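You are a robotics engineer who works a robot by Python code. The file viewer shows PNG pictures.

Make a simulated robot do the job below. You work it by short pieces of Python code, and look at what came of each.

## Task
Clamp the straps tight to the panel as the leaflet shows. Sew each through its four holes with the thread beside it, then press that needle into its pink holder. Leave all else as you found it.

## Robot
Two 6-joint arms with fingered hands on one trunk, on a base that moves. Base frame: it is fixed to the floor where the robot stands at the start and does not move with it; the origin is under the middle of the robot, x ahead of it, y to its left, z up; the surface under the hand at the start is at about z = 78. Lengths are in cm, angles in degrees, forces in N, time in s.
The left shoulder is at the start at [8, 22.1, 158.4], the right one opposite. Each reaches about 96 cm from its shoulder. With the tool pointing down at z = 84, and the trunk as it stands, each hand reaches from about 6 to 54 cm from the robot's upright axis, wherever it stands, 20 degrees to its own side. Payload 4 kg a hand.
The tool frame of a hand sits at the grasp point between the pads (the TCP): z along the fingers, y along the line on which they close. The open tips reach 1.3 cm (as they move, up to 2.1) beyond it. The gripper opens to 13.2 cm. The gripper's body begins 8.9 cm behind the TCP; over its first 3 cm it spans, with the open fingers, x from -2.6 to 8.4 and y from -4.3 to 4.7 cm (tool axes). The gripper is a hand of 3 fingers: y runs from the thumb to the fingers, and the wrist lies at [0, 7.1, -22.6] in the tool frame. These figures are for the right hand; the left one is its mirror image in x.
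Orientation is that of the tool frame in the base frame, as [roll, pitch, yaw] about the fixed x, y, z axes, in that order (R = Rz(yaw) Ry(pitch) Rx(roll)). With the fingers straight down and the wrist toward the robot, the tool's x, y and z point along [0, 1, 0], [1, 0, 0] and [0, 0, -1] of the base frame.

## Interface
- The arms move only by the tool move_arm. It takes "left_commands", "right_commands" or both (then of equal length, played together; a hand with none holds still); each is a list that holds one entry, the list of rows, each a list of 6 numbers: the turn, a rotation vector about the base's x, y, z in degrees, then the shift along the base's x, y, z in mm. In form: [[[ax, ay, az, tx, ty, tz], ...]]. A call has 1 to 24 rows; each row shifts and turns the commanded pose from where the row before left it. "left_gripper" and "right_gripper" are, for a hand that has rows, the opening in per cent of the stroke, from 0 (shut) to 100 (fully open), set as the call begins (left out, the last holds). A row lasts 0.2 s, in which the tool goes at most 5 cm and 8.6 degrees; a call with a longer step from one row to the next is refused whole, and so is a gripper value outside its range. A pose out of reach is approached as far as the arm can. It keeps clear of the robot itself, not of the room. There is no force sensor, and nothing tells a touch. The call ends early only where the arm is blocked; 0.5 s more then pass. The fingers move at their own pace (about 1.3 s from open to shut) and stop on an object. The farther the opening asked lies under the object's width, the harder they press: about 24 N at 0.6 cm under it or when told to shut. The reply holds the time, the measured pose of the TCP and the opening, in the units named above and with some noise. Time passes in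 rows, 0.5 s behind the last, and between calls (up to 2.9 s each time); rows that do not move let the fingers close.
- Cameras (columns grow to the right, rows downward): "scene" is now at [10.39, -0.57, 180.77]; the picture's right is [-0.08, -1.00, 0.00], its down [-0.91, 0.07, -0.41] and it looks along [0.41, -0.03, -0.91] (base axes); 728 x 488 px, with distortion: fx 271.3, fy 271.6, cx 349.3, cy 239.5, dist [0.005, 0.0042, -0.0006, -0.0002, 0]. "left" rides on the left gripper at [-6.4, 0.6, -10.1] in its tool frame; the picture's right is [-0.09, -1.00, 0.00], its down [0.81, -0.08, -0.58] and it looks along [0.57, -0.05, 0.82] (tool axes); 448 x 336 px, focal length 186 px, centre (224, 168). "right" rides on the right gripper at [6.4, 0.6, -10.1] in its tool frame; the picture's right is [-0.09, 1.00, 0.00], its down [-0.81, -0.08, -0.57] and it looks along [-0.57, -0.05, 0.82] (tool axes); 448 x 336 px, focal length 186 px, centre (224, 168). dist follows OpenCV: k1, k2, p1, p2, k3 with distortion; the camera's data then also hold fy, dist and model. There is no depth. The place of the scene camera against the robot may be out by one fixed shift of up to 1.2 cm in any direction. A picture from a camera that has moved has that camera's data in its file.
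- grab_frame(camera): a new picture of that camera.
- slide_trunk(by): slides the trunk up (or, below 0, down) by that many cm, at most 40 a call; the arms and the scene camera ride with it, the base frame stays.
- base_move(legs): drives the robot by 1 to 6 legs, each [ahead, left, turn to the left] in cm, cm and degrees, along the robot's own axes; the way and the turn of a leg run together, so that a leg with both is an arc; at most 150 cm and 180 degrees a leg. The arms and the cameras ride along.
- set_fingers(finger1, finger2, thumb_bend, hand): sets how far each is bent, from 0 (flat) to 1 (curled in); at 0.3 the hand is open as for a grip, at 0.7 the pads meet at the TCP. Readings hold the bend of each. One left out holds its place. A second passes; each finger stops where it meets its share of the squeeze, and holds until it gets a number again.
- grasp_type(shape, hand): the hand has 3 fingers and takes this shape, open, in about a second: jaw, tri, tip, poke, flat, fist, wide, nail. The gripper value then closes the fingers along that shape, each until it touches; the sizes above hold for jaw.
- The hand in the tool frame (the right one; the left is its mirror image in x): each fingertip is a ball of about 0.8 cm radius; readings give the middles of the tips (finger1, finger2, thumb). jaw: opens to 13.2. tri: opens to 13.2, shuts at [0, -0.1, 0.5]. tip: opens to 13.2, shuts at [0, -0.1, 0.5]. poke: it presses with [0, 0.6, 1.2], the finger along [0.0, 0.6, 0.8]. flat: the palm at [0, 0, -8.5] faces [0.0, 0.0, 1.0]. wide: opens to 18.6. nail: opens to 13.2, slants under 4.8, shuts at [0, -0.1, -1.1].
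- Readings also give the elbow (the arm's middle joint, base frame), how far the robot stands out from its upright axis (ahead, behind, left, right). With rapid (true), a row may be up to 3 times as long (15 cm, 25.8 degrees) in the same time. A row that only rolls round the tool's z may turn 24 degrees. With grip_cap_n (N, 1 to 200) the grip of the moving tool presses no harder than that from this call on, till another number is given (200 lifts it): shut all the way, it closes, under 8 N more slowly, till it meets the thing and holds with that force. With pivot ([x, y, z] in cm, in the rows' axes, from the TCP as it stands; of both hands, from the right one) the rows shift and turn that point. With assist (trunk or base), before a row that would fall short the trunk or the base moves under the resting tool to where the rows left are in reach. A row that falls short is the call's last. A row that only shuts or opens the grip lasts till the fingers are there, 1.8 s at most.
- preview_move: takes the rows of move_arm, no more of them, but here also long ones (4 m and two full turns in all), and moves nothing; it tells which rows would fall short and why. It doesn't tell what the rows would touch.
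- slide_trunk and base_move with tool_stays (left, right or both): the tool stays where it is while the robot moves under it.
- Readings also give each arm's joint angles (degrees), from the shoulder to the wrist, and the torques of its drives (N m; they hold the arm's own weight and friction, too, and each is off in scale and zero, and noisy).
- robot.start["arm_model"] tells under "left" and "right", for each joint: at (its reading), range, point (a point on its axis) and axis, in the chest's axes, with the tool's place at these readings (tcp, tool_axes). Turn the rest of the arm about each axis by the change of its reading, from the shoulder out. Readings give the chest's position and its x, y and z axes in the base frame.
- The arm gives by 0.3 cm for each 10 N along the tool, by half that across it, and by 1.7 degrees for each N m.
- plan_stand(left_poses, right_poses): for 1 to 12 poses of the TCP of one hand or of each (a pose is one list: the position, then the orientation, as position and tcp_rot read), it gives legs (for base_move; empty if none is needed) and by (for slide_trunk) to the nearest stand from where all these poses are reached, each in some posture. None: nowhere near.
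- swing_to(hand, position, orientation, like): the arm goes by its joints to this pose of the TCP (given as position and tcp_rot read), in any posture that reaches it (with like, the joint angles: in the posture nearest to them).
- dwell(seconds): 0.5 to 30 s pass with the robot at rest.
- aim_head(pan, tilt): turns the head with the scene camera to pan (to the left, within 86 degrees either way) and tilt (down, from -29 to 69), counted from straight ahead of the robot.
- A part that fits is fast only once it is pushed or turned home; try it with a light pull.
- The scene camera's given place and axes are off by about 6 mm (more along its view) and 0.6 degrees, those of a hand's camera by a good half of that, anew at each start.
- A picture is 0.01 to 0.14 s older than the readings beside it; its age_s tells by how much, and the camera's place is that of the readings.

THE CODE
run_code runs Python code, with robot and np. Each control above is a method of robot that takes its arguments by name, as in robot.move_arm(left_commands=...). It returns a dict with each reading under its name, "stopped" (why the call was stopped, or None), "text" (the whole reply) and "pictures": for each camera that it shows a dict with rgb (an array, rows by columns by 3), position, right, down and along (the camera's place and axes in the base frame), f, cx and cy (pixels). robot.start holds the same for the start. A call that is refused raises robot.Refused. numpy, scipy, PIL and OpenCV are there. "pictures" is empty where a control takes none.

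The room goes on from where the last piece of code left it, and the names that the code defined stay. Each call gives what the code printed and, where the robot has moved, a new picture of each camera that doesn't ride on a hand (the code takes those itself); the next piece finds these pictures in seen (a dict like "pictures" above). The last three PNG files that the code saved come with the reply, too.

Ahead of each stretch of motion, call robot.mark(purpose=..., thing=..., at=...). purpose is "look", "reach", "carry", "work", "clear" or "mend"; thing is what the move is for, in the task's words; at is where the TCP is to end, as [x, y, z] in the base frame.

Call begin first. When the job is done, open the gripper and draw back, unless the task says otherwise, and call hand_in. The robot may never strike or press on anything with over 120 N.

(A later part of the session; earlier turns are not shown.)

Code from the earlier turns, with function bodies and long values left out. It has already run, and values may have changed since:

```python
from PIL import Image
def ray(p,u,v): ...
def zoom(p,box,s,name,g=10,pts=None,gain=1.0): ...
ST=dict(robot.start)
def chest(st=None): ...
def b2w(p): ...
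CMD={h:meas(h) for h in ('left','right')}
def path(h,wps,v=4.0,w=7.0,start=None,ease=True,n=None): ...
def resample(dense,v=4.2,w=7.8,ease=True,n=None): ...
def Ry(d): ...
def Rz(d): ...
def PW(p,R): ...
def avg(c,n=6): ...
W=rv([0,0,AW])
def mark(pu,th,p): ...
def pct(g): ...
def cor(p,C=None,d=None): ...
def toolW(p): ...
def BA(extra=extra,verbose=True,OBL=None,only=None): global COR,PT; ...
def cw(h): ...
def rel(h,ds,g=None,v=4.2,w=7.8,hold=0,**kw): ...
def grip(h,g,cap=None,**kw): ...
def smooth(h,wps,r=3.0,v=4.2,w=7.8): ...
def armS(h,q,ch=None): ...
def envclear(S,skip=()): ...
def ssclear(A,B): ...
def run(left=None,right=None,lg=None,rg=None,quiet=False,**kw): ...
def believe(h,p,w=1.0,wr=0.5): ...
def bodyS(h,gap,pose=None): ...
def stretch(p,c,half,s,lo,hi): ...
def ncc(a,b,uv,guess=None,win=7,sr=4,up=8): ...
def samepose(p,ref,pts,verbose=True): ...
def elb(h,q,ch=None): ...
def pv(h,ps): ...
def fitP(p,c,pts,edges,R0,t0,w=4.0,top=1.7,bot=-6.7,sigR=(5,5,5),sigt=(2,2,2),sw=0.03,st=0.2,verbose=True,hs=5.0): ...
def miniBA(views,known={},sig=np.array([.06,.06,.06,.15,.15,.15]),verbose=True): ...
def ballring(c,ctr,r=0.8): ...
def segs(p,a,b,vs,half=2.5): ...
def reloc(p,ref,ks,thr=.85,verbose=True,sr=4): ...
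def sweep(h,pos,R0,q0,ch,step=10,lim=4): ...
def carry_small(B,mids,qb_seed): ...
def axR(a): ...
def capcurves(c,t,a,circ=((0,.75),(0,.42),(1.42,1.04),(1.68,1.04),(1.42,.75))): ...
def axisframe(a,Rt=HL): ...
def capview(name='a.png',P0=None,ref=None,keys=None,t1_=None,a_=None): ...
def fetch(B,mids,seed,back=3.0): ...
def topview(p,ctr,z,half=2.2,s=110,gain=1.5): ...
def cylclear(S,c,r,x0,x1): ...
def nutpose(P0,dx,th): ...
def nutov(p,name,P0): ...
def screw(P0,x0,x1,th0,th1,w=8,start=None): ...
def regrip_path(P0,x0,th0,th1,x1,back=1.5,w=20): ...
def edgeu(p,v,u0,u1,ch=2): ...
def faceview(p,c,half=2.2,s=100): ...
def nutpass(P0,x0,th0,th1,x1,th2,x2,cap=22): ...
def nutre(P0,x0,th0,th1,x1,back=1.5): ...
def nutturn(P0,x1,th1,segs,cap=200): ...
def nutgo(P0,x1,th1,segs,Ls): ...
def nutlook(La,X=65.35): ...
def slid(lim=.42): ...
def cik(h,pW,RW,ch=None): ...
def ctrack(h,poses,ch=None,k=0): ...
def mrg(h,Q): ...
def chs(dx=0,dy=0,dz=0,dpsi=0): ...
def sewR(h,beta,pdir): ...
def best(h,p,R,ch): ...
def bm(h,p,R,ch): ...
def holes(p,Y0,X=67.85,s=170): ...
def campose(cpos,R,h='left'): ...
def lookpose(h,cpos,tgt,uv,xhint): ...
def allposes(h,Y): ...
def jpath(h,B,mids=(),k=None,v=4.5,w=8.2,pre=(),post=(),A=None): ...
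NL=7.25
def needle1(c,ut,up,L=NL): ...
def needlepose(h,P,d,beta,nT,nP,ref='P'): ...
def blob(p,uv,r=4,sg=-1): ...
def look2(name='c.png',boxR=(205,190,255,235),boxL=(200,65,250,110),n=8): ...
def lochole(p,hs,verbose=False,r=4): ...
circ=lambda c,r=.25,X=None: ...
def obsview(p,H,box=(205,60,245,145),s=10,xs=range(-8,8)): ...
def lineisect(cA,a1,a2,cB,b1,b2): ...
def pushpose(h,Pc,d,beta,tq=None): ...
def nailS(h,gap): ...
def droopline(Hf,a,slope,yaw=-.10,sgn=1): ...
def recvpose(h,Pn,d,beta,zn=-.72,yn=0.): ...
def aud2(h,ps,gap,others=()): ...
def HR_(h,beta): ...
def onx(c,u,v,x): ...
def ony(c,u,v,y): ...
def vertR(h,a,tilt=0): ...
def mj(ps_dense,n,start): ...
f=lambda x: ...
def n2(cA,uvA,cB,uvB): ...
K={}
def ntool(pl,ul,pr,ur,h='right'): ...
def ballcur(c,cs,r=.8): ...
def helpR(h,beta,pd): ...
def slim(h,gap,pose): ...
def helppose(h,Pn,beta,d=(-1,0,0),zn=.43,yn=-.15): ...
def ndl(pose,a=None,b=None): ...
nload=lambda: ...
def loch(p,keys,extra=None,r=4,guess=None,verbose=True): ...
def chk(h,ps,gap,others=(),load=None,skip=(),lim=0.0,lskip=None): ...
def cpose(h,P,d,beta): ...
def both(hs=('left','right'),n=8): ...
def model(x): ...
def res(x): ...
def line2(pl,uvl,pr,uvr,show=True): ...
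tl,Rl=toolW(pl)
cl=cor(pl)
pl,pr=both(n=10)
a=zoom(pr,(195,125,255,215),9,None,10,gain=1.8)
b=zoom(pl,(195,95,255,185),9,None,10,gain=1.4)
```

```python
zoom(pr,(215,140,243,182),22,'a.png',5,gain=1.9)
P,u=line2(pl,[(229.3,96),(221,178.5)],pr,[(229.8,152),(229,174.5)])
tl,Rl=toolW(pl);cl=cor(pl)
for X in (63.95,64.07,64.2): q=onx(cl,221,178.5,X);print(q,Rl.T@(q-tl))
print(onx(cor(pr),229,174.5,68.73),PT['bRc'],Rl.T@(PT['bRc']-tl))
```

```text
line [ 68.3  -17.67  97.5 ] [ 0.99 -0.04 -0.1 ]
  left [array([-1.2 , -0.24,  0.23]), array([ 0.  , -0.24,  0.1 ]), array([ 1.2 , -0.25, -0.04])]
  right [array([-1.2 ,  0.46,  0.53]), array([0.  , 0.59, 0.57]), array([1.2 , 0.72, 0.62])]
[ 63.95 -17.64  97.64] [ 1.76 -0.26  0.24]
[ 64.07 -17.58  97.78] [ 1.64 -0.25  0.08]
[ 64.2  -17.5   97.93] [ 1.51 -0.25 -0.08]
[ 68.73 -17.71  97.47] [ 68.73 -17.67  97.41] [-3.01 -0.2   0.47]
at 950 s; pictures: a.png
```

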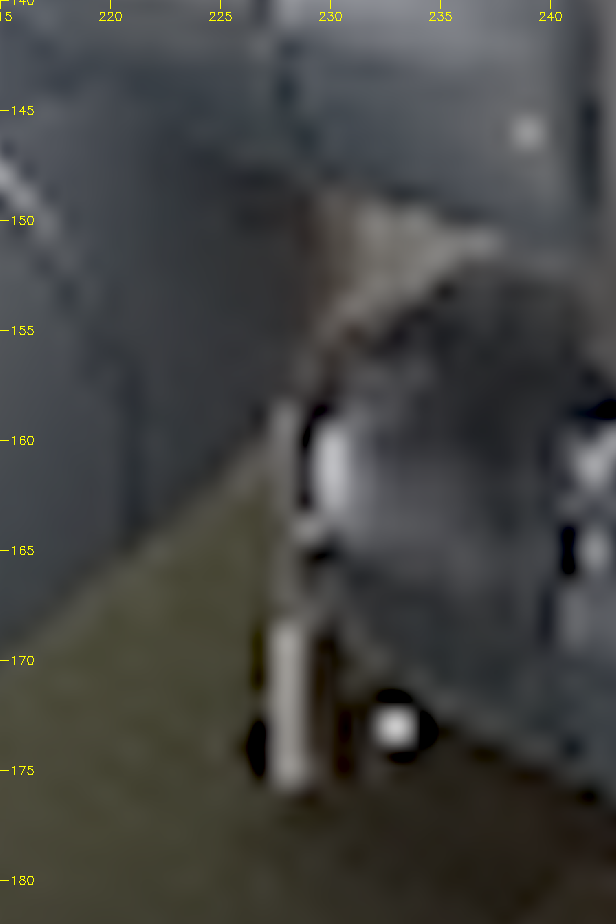

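```python
Rl=cw('left')[1]
mark('reach','right needle',cw('left')[0]+[0,0,.4])
rel('left',[list(-.40*Rl[:,2]-.12*Rl[:,1]+[.04,0,0])],v=.3)
pl,pr=both(n=10);K['c10']=(pl,pr)
a=zoom(pr,(195,125,255,215),9,None,10,gain=1.8);b=zoom(pl,(195,95,255,185),9,None,10,gain=1.4)
Image.fromarray(np.hstack([a,b])).save('a.png')
reloc(pl,K['c2'][0],['RpF_L','RsL','LpF_R','LpB_R','bRa'],thr=.7,sr=5)
o=loch(pr,['bRa','bRb'],guess=[(210.5,185.4),(227.5,198)]);print(toolW(pl)[0],toolW(pr)[0])
t,R=toolW(pl);a=R.T@(P-t);b=R.T@u;print([(a+b*(x-a[0])/b[0]).round(2) for x in (-1.2,0,1.2)])
```

```text
t 951.3
left W [ 65.72 -17.14  98.28] err [-0.04  0.15  0.17] rot err [ 0.05 -0.2  -0.09] gap 1.32 q [-13.4  28.8  87.4  59.5 -91.8 118.4]
[0.99 0.94 0.98 0.98 0.93]
locate [ 0.02 -0.11 -0.12 -0.04  0.06  0.08] res px [-0.1 -0.2  0.2 -0.   0.3  0.2 -0.  -0.  -0.3 -0.2]
locate [ 0.01  0.05  0.05 -0.02  0.01 -0.02] res px [ 0.2 -0.3 -0.3  0.3]
[ 65.75 -17.27  98.17] [ 70.86 -17.82  98.05]
[array([-1.2 , -0.12,  0.62]), array([ 0.  , -0.13,  0.49]), array([ 1.2 , -0.13,  0.35])]
at 952 s; pictures: scene, a.png
```

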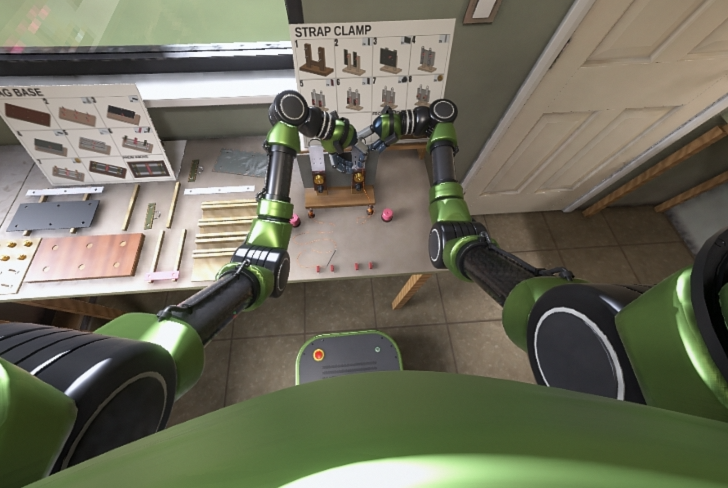

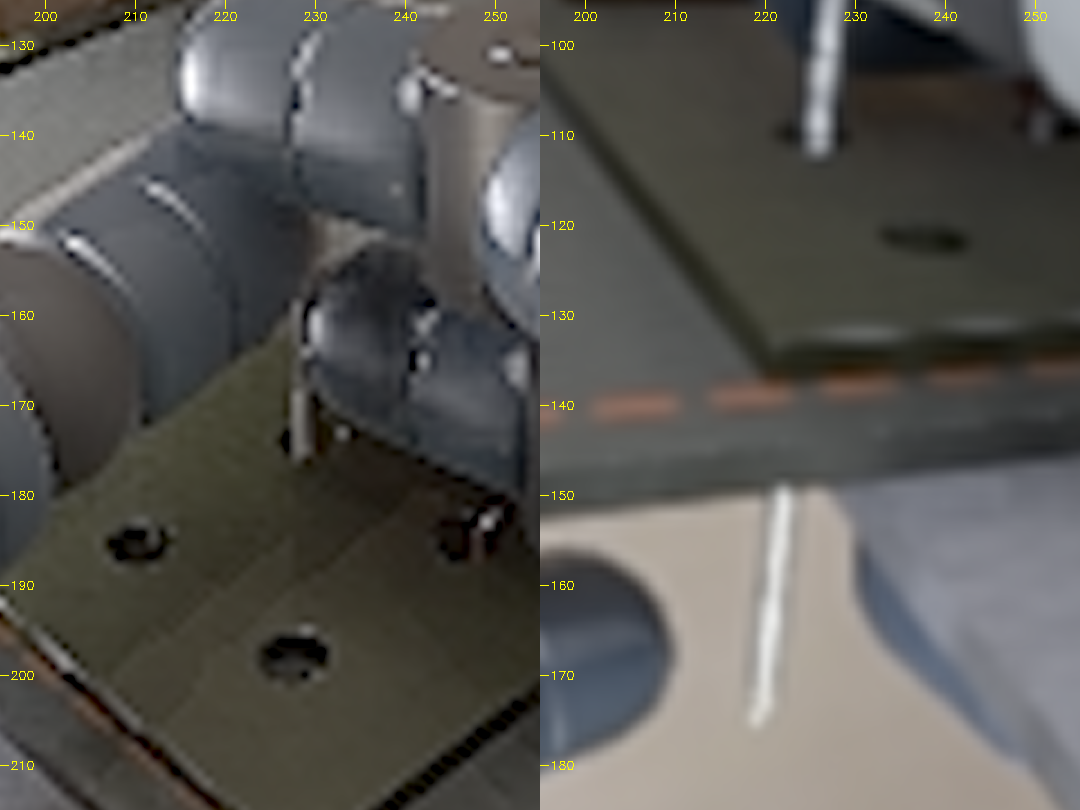

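```python
grip('left',0,cap=5)
p1=avg('left',6)
mark('clear','right needle',cw('right')[0])
grip('right',2.0)
pl,pr=both();K['c11']=(pl,pr);print(ST['left_fingertips'])
a=zoom(pr,(205,125,255,195),9,None,10,gain=1.8);b=zoom(pl,(200,95,250,185),7,None,10,gain=1.4);c=zoom(p1,(200,95,250,185),7,None,10,gain=1.4)
Image.fromarray(np.hstack([a,c,b])).save('a.png')
```

```text
t 955.8 gap 0.01 [[-1.22, 0.82, 0.51], [1.2, 0.77, 0.58], [-0.01, -0.7, 0.34]] [0.7, 0.7, 0.7]
t 956.9 gap 2.05 [[1.14, 1.93, 0.52], [-1.25, 1.77, 0.51], [0.0, -1.9, 0.45]] [0.64, 0.64, 0.64]
[[-1.19, 0.74, 0.52], [1.2, 0.65, 0.66], [-0.04, -0.74, 0.41]]
at 957 s; pictures: scene, a.png
```

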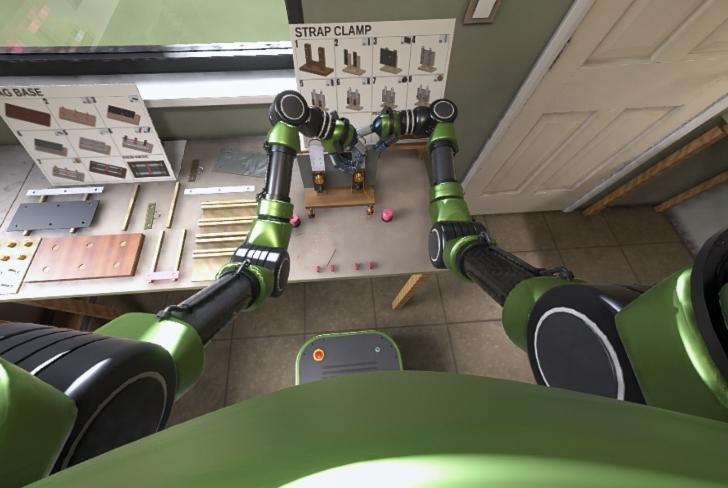

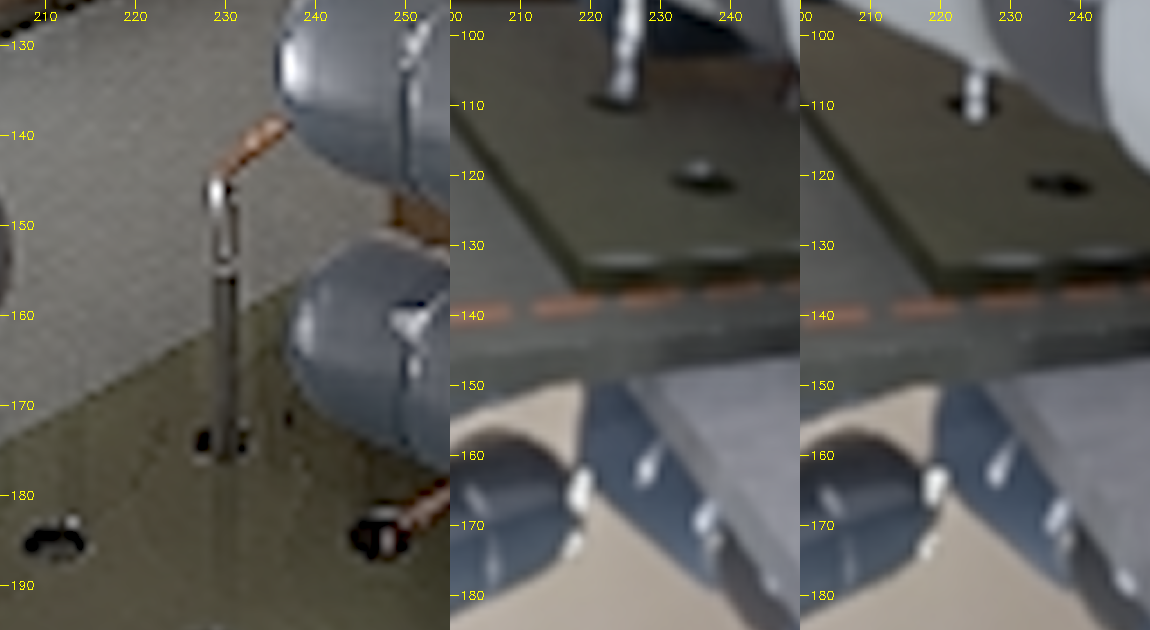

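```python
reloc(pl,K['c10'][0],['RpF_L','RsL','LpF_R','LpB_R','bRa'],thr=.7,sr=5)
o=loch(pr,['bRa','bRb'],guess=[(211,185),(227.5,198)])
P,u=line2(pl,[(225,108),(218,173)],pr,[(229.6,147),(230.2,174)])
cr=cor(pr);d=ray(cr,229.4,144.5);s=np.linalg.lstsq(np.c_[d,-u],P-cr['position'],rcond=None)[0];Tw=P+u*s[1];Pw=Tw-NL*u
t,R=toolW(pl);hT,hP=R.T@(Tw-t),R.T@(Pw-t);print(Tw,hT,hP)
believe('left',pl);believe('right',pr)
def takepose(h,T,u,beta,xt=1.4,yn=-.1,zn=.47):
    """carrier pose with the needle's tail T at xt; u runs from the point to the tail"""
    s=1 if h=='right' else -1;q=np.array([s*xt,yn,zn]);return needlepose(h,T,-np.array(u),beta,q,q-[s,0,0],ref='T')
A=cw('left');HOv=(np.array([57.5,-18.3,101.8]),A[1])
pL=path('left',[PW(A[0]-u*4.3,A[1])],v=.8)
pL+=resample([pL[-1]]+[PW(A[0]-u*5.5+[0,-.1,.4],A[1]),PW(*HOv)],v=1.3)
T2,P2=ndl(HOv,hT,hP);G=takepose('right',T2,u,-50);print(G[0])
B=cw('right');z=G[1][:,2]
pR=smooth('right',[(B[0]-B[1][:,2]*5.5+[.6,0,0],B[1]),((69.5,-24.5,105.3),G[1]),(G[0]-z*5+[.5,0,0],G[1]),(G[0]-z*1.8,G[1])],r=2.5,v=2.2)
pR+=path('right',[PW(*G)],start=pR[-1],v=.7);print(len(pL),len(pR))
chk('left',pL,0,skip=('panelJ','strapR'));chk('right',pR,2,others=[bodyS('left',0,HOv)]);print(ssclear(slim('right',0,G),slim('left',0,HOv)))
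```

```text
[0.47 0.98 1.   1.   0.92]
locate [-0.08 -0.1  -0.03 -0.07  0.07  0.05] res px [-0.2 -0.2  0.   0.   0.1  0.1  0.2  0.1]
locate [-0.01  0.04  0.06  0.    0.01 -0.  ] res px [-0.1  0.1 -0.1 -0.1]
line [ 68.3  -17.7   97.42] [ 1.   -0.03 -0.04]
  left [array([-1.2 , -0.06,  0.8 ]), array([ 0.  , -0.04,  0.74]), array([ 1.2 , -0.03,  0.67])]
  right [array([-1.2 ,  0.5 ,  0.51]), array([0.  , 0.57, 0.52]), array([1.2 , 0.64, 0.52])]
[ 71.23 -17.8   97.29] [-5.47 -0.1   1.04] [ 1.77 -0.02  0.64]
[ 61.57 -19.17 101.17]
13 15
left 13 rows env (np.float64(0.82), 'stripR', array([ 65.6, -17.3,  98.2])) other 9.0 load (9, '') margin 20 err 0.01
right 15 rows env (np.float64(0.06), 'stripR', array([ 70.9, -18.2,  98.4])) other 1.5 load (9, '') margin 16 err 0.00
0.7811500850207769
at 957 s; pictures: none, as the robot has not moved
```

```python
mark('work','right needle through hole c',HOv[0])
run(left=pL,right=[CMD['right']]+pR)
pl,pr=both();K['c12']=(pl,pr);print(ST['left_fingertips'])
a=zoom(pr,(190,110,260,220),9,None,10,gain=1.5);b=zoom(pl,(190,30,290,195),6,None,10,gain=1.3)
Image.fromarray(np.hstack([a,b])).save('a.png')
```

```text
t 960.9
left W [ 57.56 -18.11 101.95] err [0.06 0.19 0.15] rot err [ 0.07 -0.01 -0.03] gap 0.01 q [-16.8  20.7 107.1  58.4 -95.3 129.9]
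right W [ 61.54 -19.19 101.18] err [-0.02 -0.03  0.01] rot err [-0.3   0.02  0.  ] gap 2.05 q [  8.3  17.3  94.8  91.7 -95.3 114.4]
[[-1.27, 0.51, 0.3], [1.22, 0.39, 0.53], [-0.02, -0.4, 0.29]]
at 961 s; pictures: scene, a.png
```

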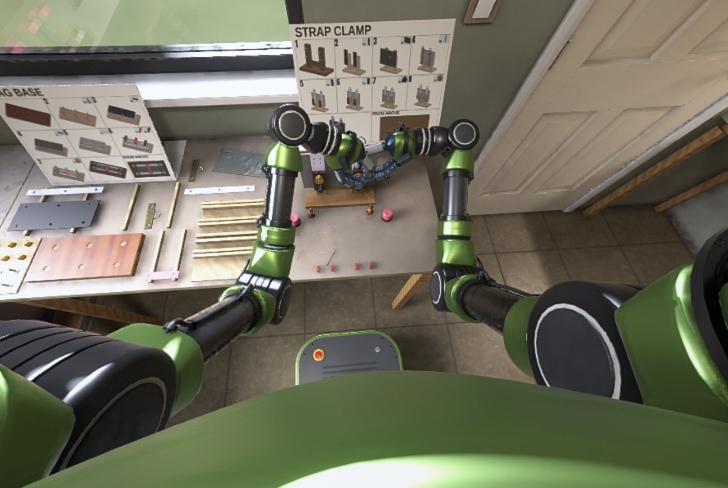

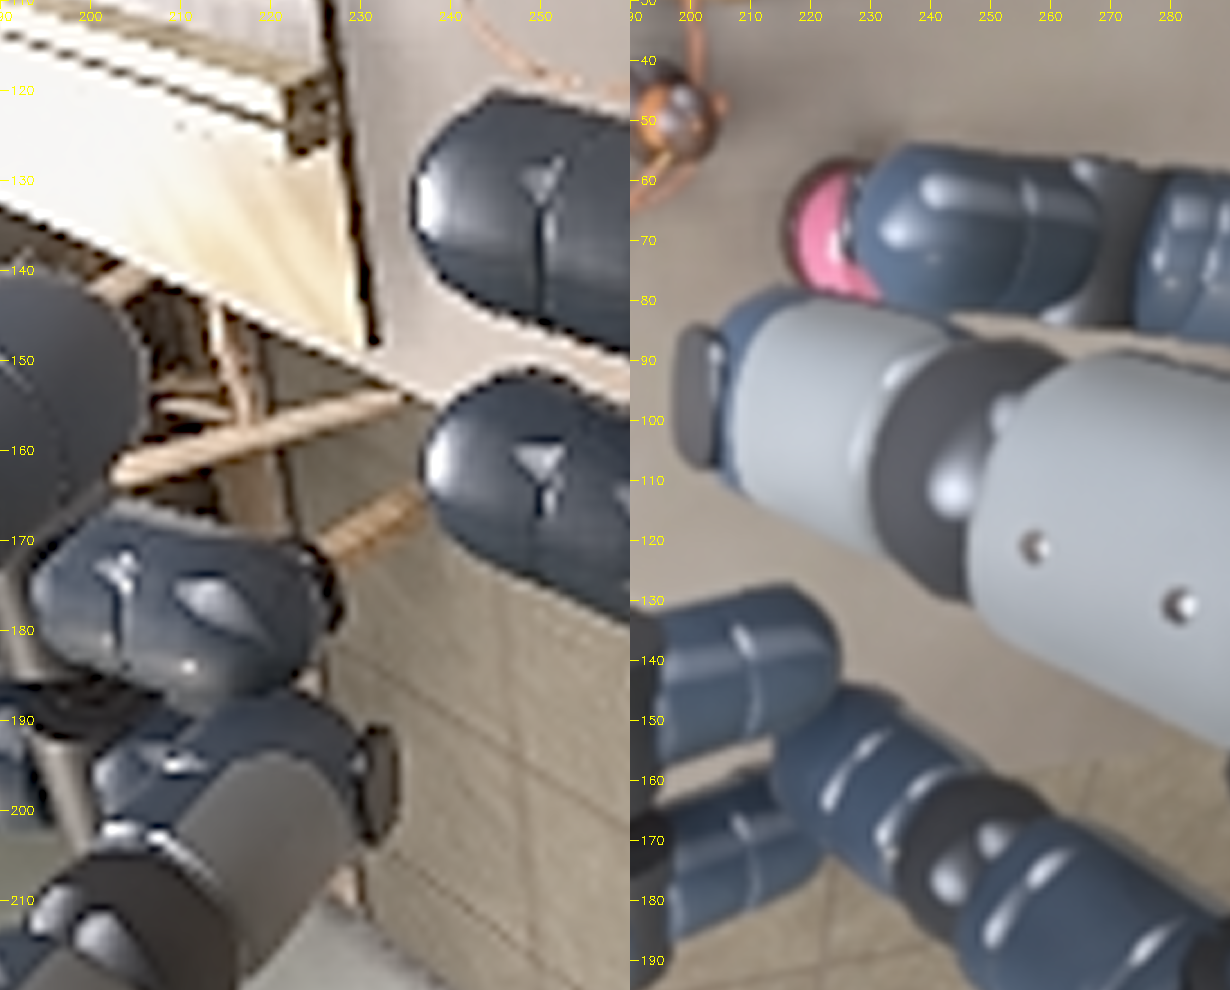

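```python
pS=avg('scene',6);pl,pr=both()
zoom(pS,(290,130,420,280),7,'a.png',10,gain=1.3);zoom(pl,(0,0,448,336),2.5,'b.png',50,gain=1.3);zoom(pr,(0,0,448,336),2.5,'c.png',50,gain=1.3)
```

```text
at 965 s; pictures: a.png, b.png, c.png
```

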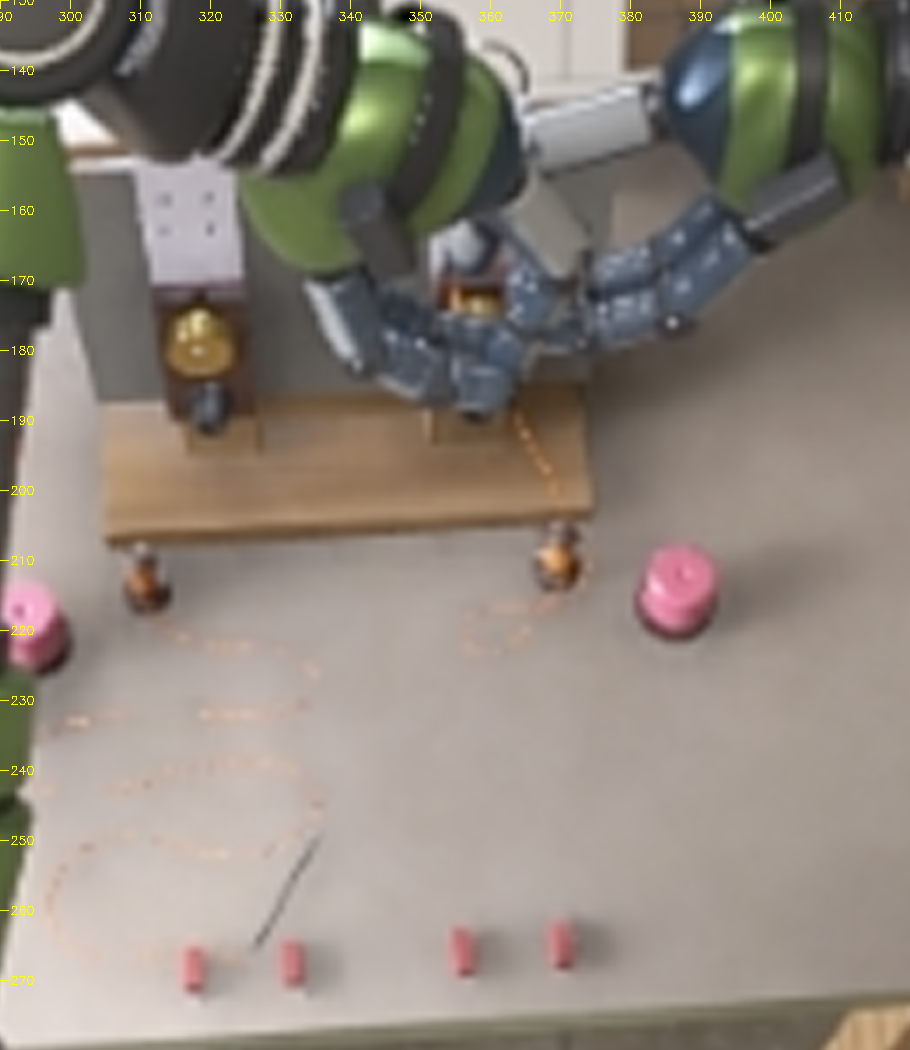

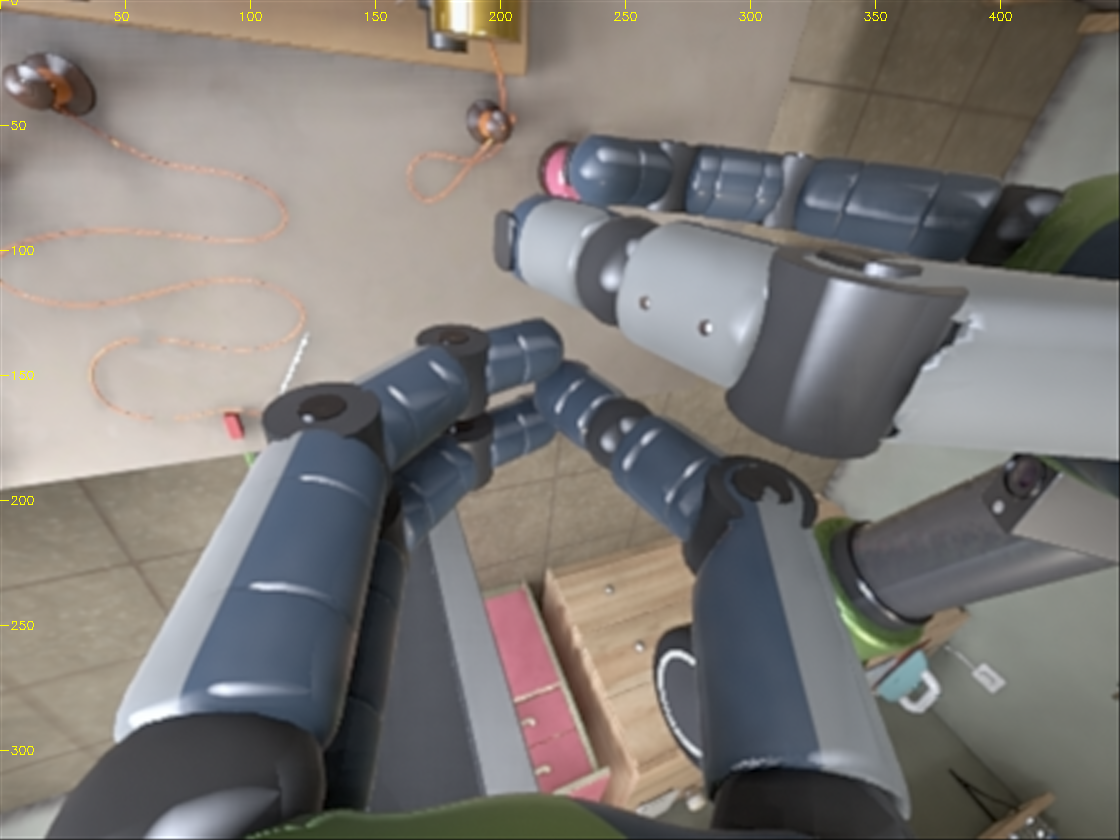

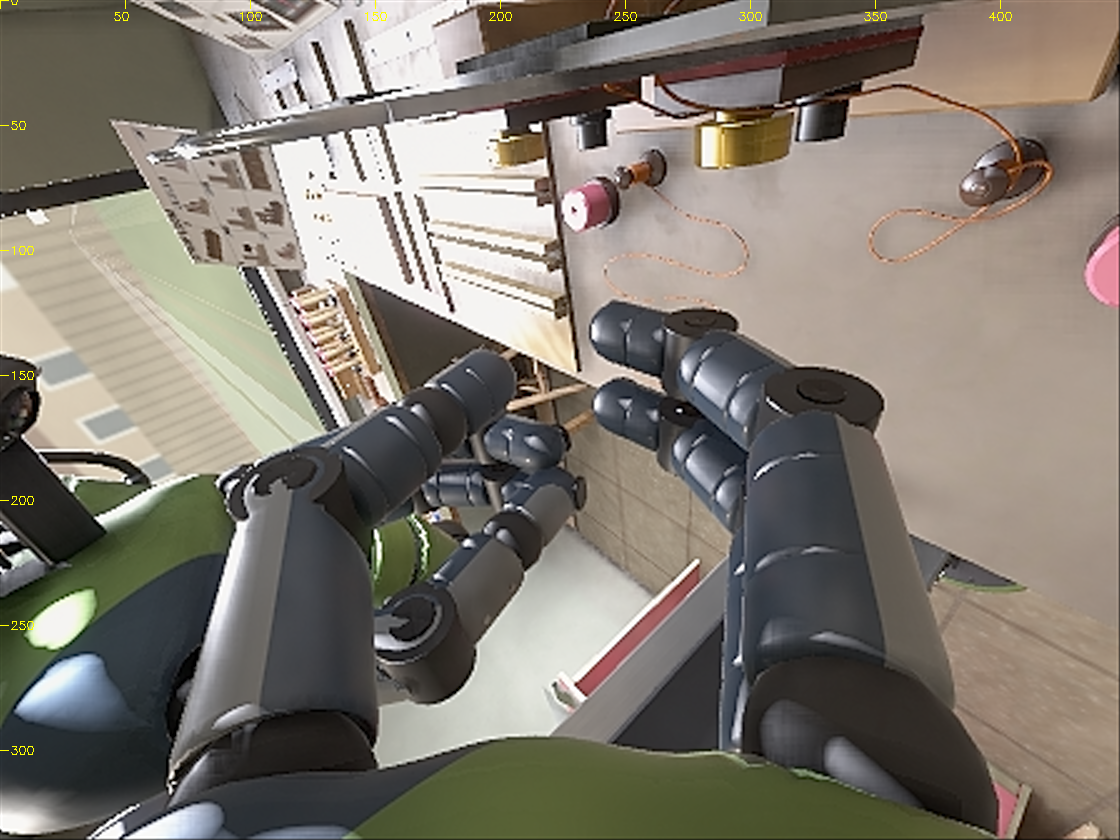

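```python
pS=avg('scene',12);pr=avg('right',12);pl=avg('left',12)
zoom(pS,(340,155,385,215),16,'a.png',5,gain=1.5);zoom(pr,(225,5,385,85),8,'b.png',10,gain=1.6);zoom(pl,(130,0,230,60),11,'c.png',10,gain=1.4)
```

```text
at 969 s; pictures: a.png, b.png, c.png
```

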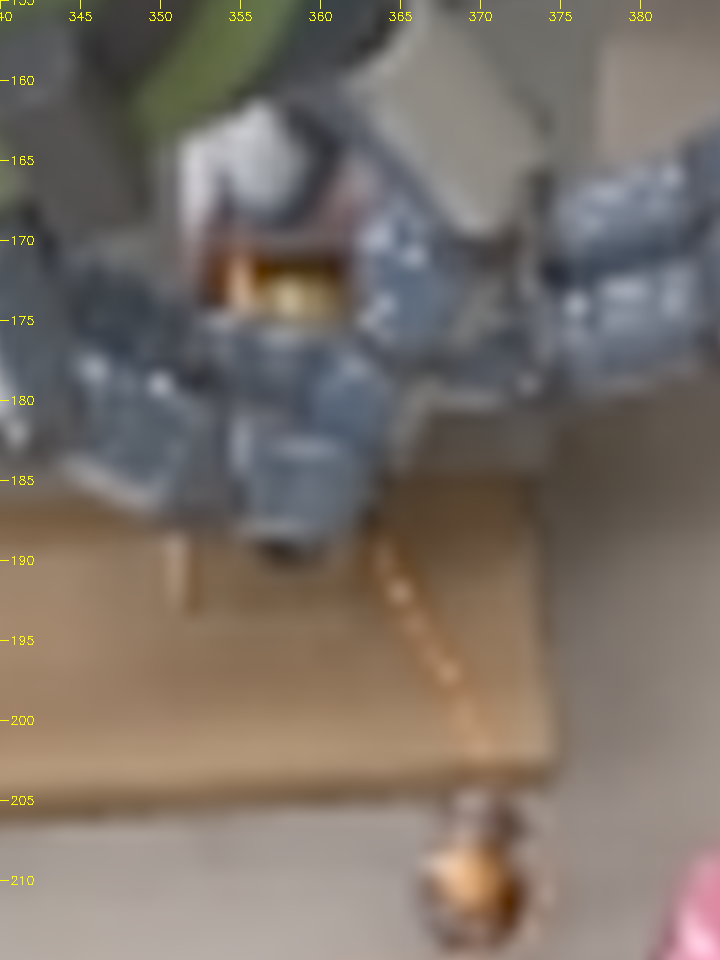

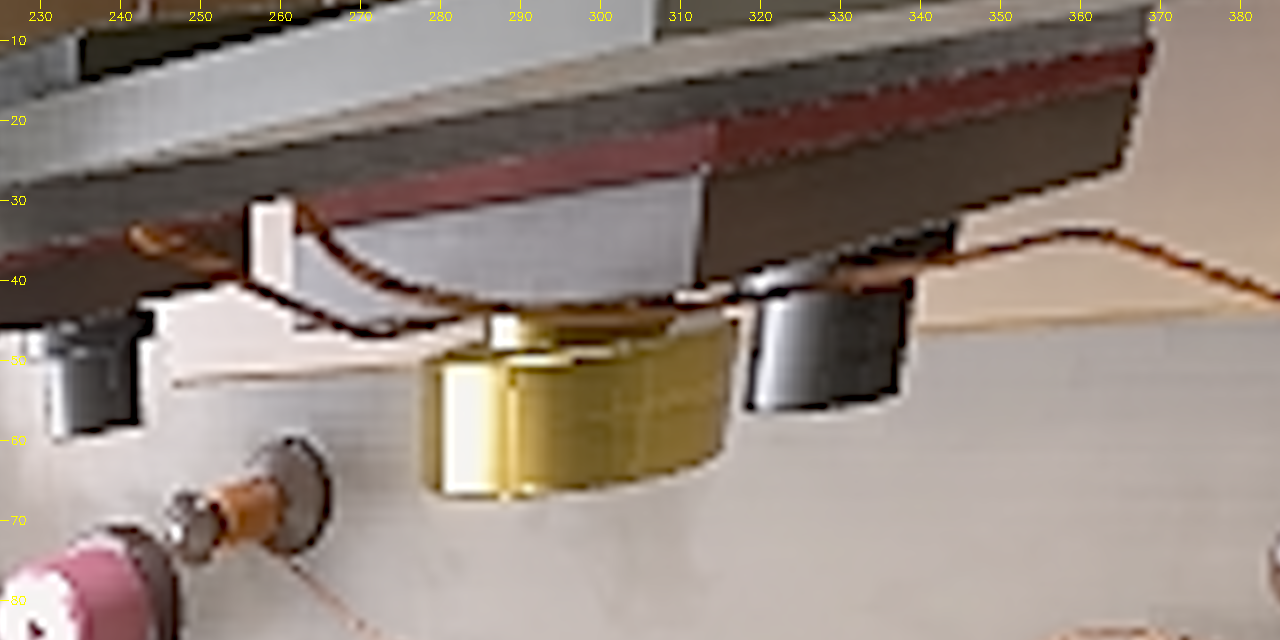

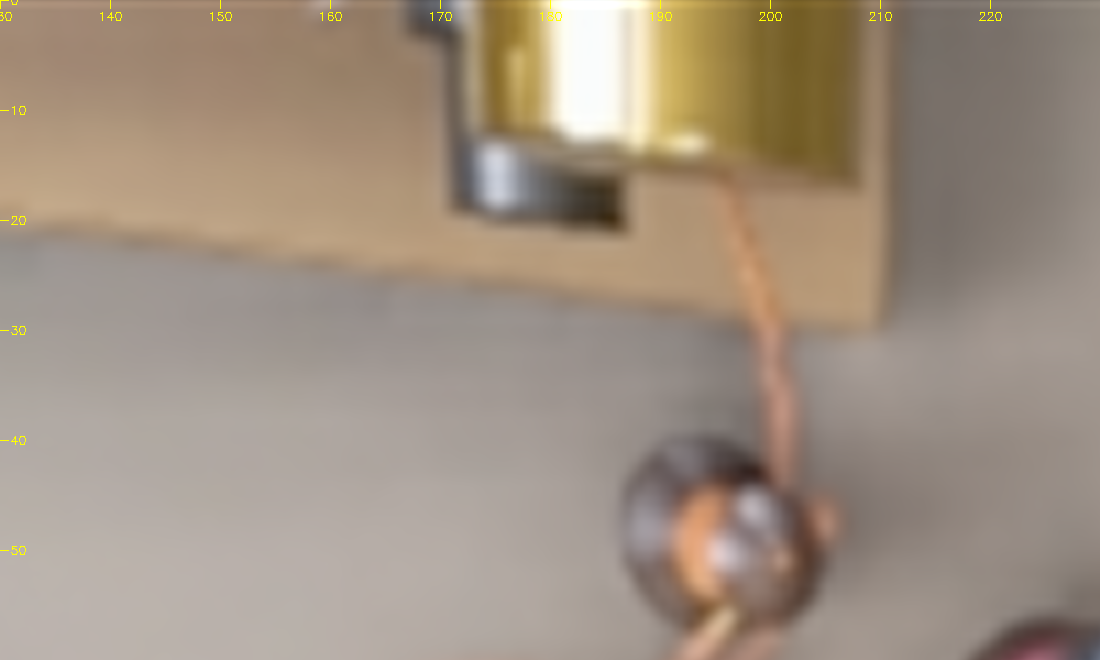

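```python
ch=chest()
def fwdR(h,pitch,yaw=0):
    """hand pitched forward from straight down (camera on top), then turned about the vertical"""
    return Rz(yaw)@Ry(-pitch)@HR_(h,0)
for pt in (45,55,65,75):
    for yw in (0,-20,-40):
        R=fwdR('left',pt,yw);S=slim('left',1.5,(np.array([66.3,-17.4,83.2]),R))
        print(pt,yw,R[:,2].round(2),best('left',np.array([66.3,-17.4,83.2]),R,ch),'%.2f %s'%envclear(S),'|',bm('left',np.array([56,-17.4,88]),R,ch).round(0))
for b in (-50,-60,-70): print(b,best('right',np.array([60,-25,91]),sewR('right',b,[-1,0,0]),ch),envclear(slim('right',2,(np.array([60,-25,91]),sewR('right',b,[-1,0,0])))))
```

```text
45 0 [ 0.71  0.   -0.71] [-28, 7, 89, 28, -44, 90] m57 | [-28, 7, 89, -152, 44, -90] m11 0.51 bar | 35.0
45 -20 [ 0.66 -0.24 -0.71] [-21, 8, 87, 48, -61, 62] m53 | [-21, 8, 87, -132, 61, -118] m31 0.05 bar | 36.0
45 -40 [ 0.54 -0.45 -0.71] [-14, 14, 79, 56, -81, 43] m34 | [-14, 14, 79, -124, 81, -137] m34 -0.86 panelJ | 31.0
55 0 [ 0.82  0.   -0.57] [-30, 4, 88, 29, -32, 81] m58 | [-30, 4, 88, -151, 32, -99] m13 0.62 bar | 37.0
55 -20 [ 0.77 -0.28 -0.57] [-21, 5, 87, 55, -52, 48] m60 | [-21, 5, 87, -125, 52, -132] m39 0.15 bar | 37.0
55 -40 [ 0.63 -0.53 -0.57] [-13, 11, 79, 63, -75, 31] m39 | [-13, 11, 79, -117, 75, -149] m23 -0.57 panelJ | 38.0
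65 0 [ 0.91  0.   -0.42] [-32, 2, 85, 38, -19, 66] m62 | [-32, 2, 85, -142, 19, -114] m21 0.76 bar | 41.0
65 -20 [ 0.85 -0.31 -0.42] [-21, 2, 84, 67, -45, 31] m63 | [-21, 2, 84, -113, 45, -149] m22 0.28 bar | 40.0
65 -40 [ 0.69 -0.58 -0.42] [-12, 9, 75, 72, -71, 17] m43 | [-12, 9, 75, -108, 71, -163] m9 -0.29 panelJ | 44.0
75 0 [ 0.97  0.   -0.26] [-33, 1, 79, 81, -9, 17] m67 | [-33, 1, 79, -99, 9, -163] m8 0.79 panelJ | 46.0
75 -20 [ 0.91 -0.33 -0.26] [-20, 2, 78, 84, -41, 7] m67 | [-20, 2, 78, -96, 41, -173] m0 0.44 bar | 45.0
75 -40 [ 0.74 -0.62 -0.26] [-11, 9, 70, 82, -69, 1] m45 0.01 panelJ | 47.0
-50 [15, 16, 79, 91, -104, 95] m10 | [15, 16, 79, -89, 104, -85] m10 (np.float64(5.397842515650058), 'nutR')
-60 [17, 17, 71, 100, -106, 90] m8 | [17, 17, 71, -80, 106, -90] m8 (np.float64(5.515636345568655), 'nutR')
-70 [17, 19, 61, 108, -109, 86] m6 | [17, 19, 61, -72, 109, -94] m6 (np.float64(5.499691276303206), 'holdR')
at 969 s; pictures: none, as the robot has not moved
```

```python
RF=fwdR('left',55,-10);LS=(np.array([59.0,-15.8,88.5]),RF)
RS=(np.array([60.5,-27.5,94.5]),sewR('right',-55,[-1,0,0]))
pL=jpath('left',LS,mids=[(.5,(56.5,-16,96))],v=2.5,w=7.5);pR=smooth('right',[((61.2,-24.5,103),cw('right')[1]),RS],r=3,v=2.6)
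ok=chk('left',pL,2.5,others=[bodyS('right',2,RS)]) & chk('right',pR,2,others=[bodyS('left',0)])
for a,b in zip(pL,pR+[pR[-1]]*9): print(round(ssclear(slim('left',2.5,(b2w(a[0]),W.T@a[1])),slim('right',2,(b2w(b[0]),W.T@b[1]))),1),end=' ')
assert ok
mark('mend','right needle',LS[0])
run(left=pL,right=pR,lg=pct(2.5),grip_cap_n=20)
pS=avg('scene',8);pl,pr=both()
zoom(pl,(140,0,320,180),6,'a.png',10,gain=1.4);zoom(pr,(170,0,390,130),5.5,'b.png',10,gain=1.5);zoom(pS,(335,150,385,215),14,'c.png',5,gain=1.5)
```

```text
left 9 rows env (np.float64(5.17), 'capR', array([ 59. , -15.8,  88.5])) other 6.4 load (9, '') margin 22 err 0.00
right 7 rows env (np.float64(4.42), 'strapR', array([ 61.5, -19.7, 101.4])) other 1.7 load (9, '') margin 8 err 0.00
1.9 3.3 5.2 6.1 6.6 6.9 7.0 7.3 7.6 t 971.5
left W [ 59.1  -15.65  88.59] err [0.1  0.15 0.09] rot err [-0.15 -0.43  0.21] gap 2.41 q [-28.3  -8.4 109.7  36.  -45.8  74. ]
right W [ 60.5  -27.48  94.59] err [-0.    0.02  0.09] rot err [-0.01  0.17 -0.15] gap 2.05 q [  19.    17.2   80.1   97.4 -106.9   99.2]
at 972 s; pictures: scene, a.png, b.png, c.png
```

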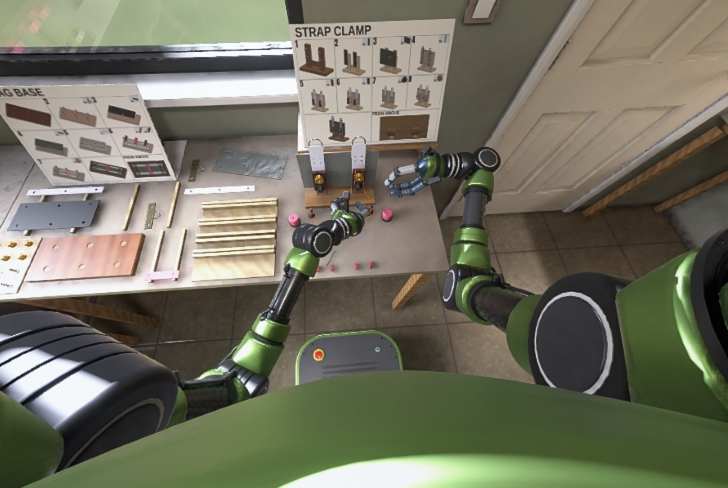

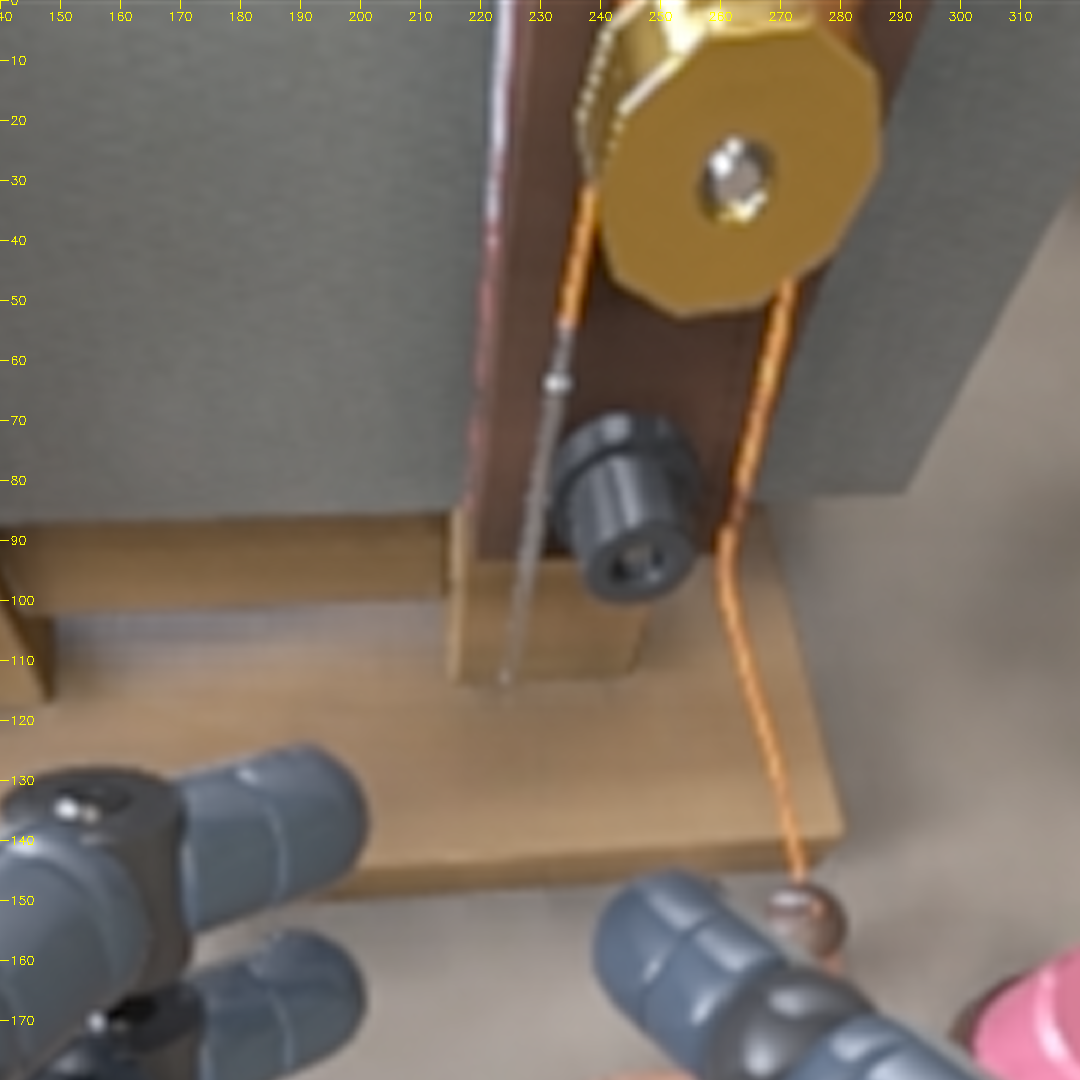

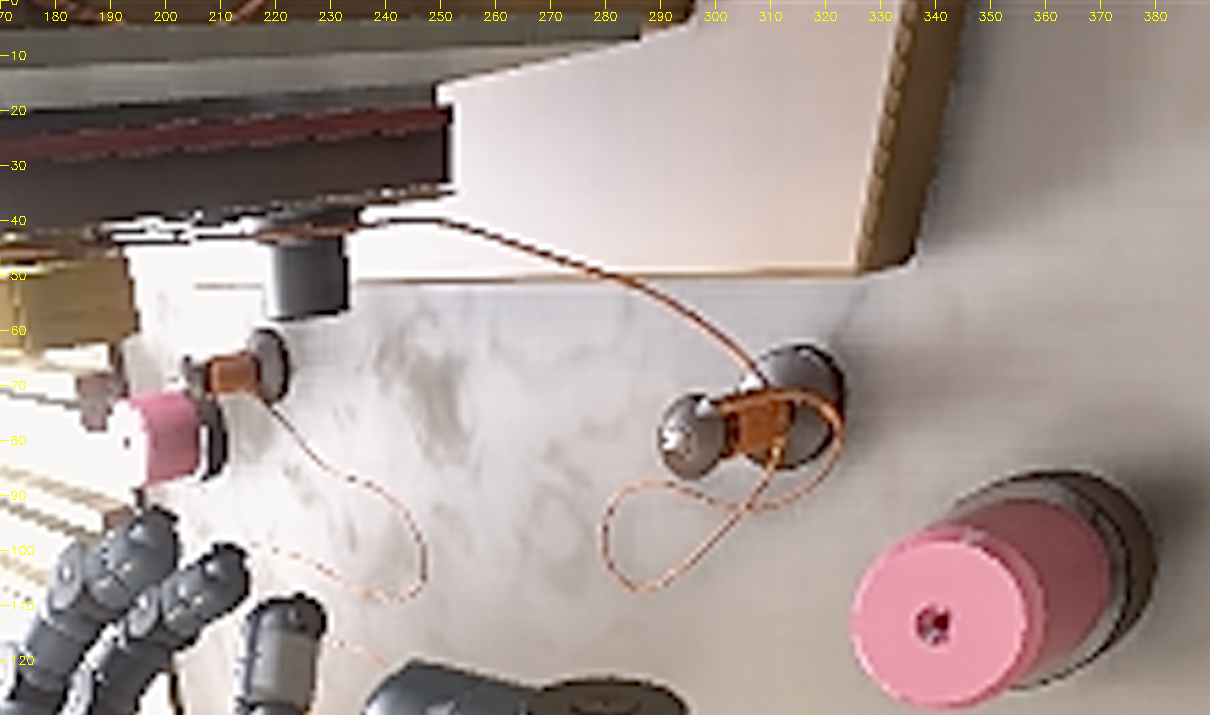

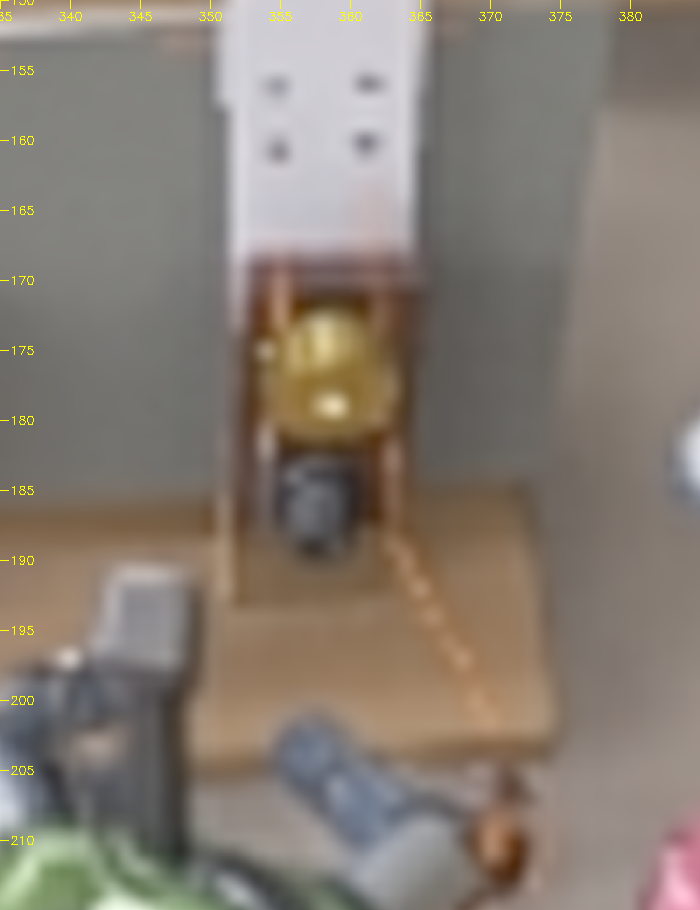

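```python
K['f0']=(pl,pr)
pl=avg('left',12);zoom(pl,(205,45,275,125),13,'a.png',5,gain=1.5)
pl['d']=np.zeros(6);c=cor(pl)
for nm,uv,X in (('eye',(234.5,55),66.72),('point',(223.6,117),66.72),('plateBL',(219.5,93),66.85),('plateBR',(259.5,92.3),66.85),('cap',(246.5,93),65.05),('nut',(262.7,30),65.3),('postfootL',(215.5,113.7),68.73),('postfootR',(245.5,112.7),68.73)):
    print(nm,onx(c,*uv,X).round(2))
for h in ('left','right'):
  for pt in (75,82,88):
    for yw in ((-15,-30) if h=='left' else (15,30)):
        R=Rz(yw)@Ry(-pt)@HR_(h,0);p=np.array([66.72,-17.55,83.5])-R@[0,-.1,.45];S=slim(h,1.5,(p,R));q=cik(h,p,R,ch)[0]
        print(h,pt,yw,best(h,p,R,ch),'%.2f %s'%envclear(S),'%.2f %s'%envclear(S[S[:,0]<64]),'%.2f %s'%envclear(armS(h,q)))
```

```text
eye [ 66.72 -17.67  89.74]
point [ 66.72 -17.46  82.08]
plateBL [ 66.85 -16.8   85.72]
plateBR [ 66.85 -20.71  85.62]
cap [ 65.05 -18.73  87.64]
nut [ 65.3  -18.78  92.48]
postfootL [ 68.73 -16.83  79.98]
postfootR [ 68.73 -20.72  79.88]
left 75 -15 [-23, 1, 80, 83, -33, 10] m66 | [-23, 1, 80, -97, 33, -170] m2 0.20 panelJ 1.88 bobR 7.46 table
left 75 -30 [-15, 4, 76, 83, -56, 5] m58 | [-15, 4, 76, -97, 56, -175] m-2 -0.03 panelJ 2.08 capR 6.79 holdL
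left 82 -15 [-23, 1, 75, 101, -33, -12] m63 | [-23, 1, 75, -79, 33, 168] m3 0.28 panelJ 1.43 bobR 4.71 table
left 82 -30 [-15, 5, 70, 93, -56, -9] m58 | [-15, 5, 70, -87, 56, 171] m0 0.03 panelJ 2.30 bobR 4.72 table
left 88 -15 [-23, 2, 69, 115, -36, -29] m49 | [-23, 2, 69, -65, 36, 151] m21 0.21 table 0.21 table 2.31 table
left 88 -30 [-15, 6, 64, 101, -58, -21] m56 | [-15, 6, 64, -79, 58, 159] m13 0.08 panelJ 0.21 table 2.32 table
right 75 15 [-7, -4, 86, 83, -48, 8] m61 | [-7, -4, 86, -97, 48, -172] m0 -0.21 stackR 0.54 bobR 7.46 table
right 75 30 [1, 1, 79, 81, -70, 4] m44 -0.32 stackR 0.94 bobR 7.46 table
right 82 15 [-7, -4, 80, 94, -48, -8] m62 | [-7, -4, 80, -86, 48, 172] m0 -0.03 stackR 0.05 bobR 4.70 table
right 82 30 [2, 2, 74, 89, -70, -8] m44 | [2, 2, 74, -91, 70, 172] m0 -0.18 stackR 0.24 bobR 4.71 table
right 88 15 [-6, -3, 75, 104, -50, -21] m60 | [-6, -3, 75, -76, 50, 159] m13 -0.48 bobR -0.48 bobR 2.30 table
right 88 30 [2, 3, 68, 95, -72, -18] m43 | [2, 3, 68, -85, 72, 162] m10 -0.43 bobR -0.43 bobR 2.30 table
at 976 s; pictures: a.png
```

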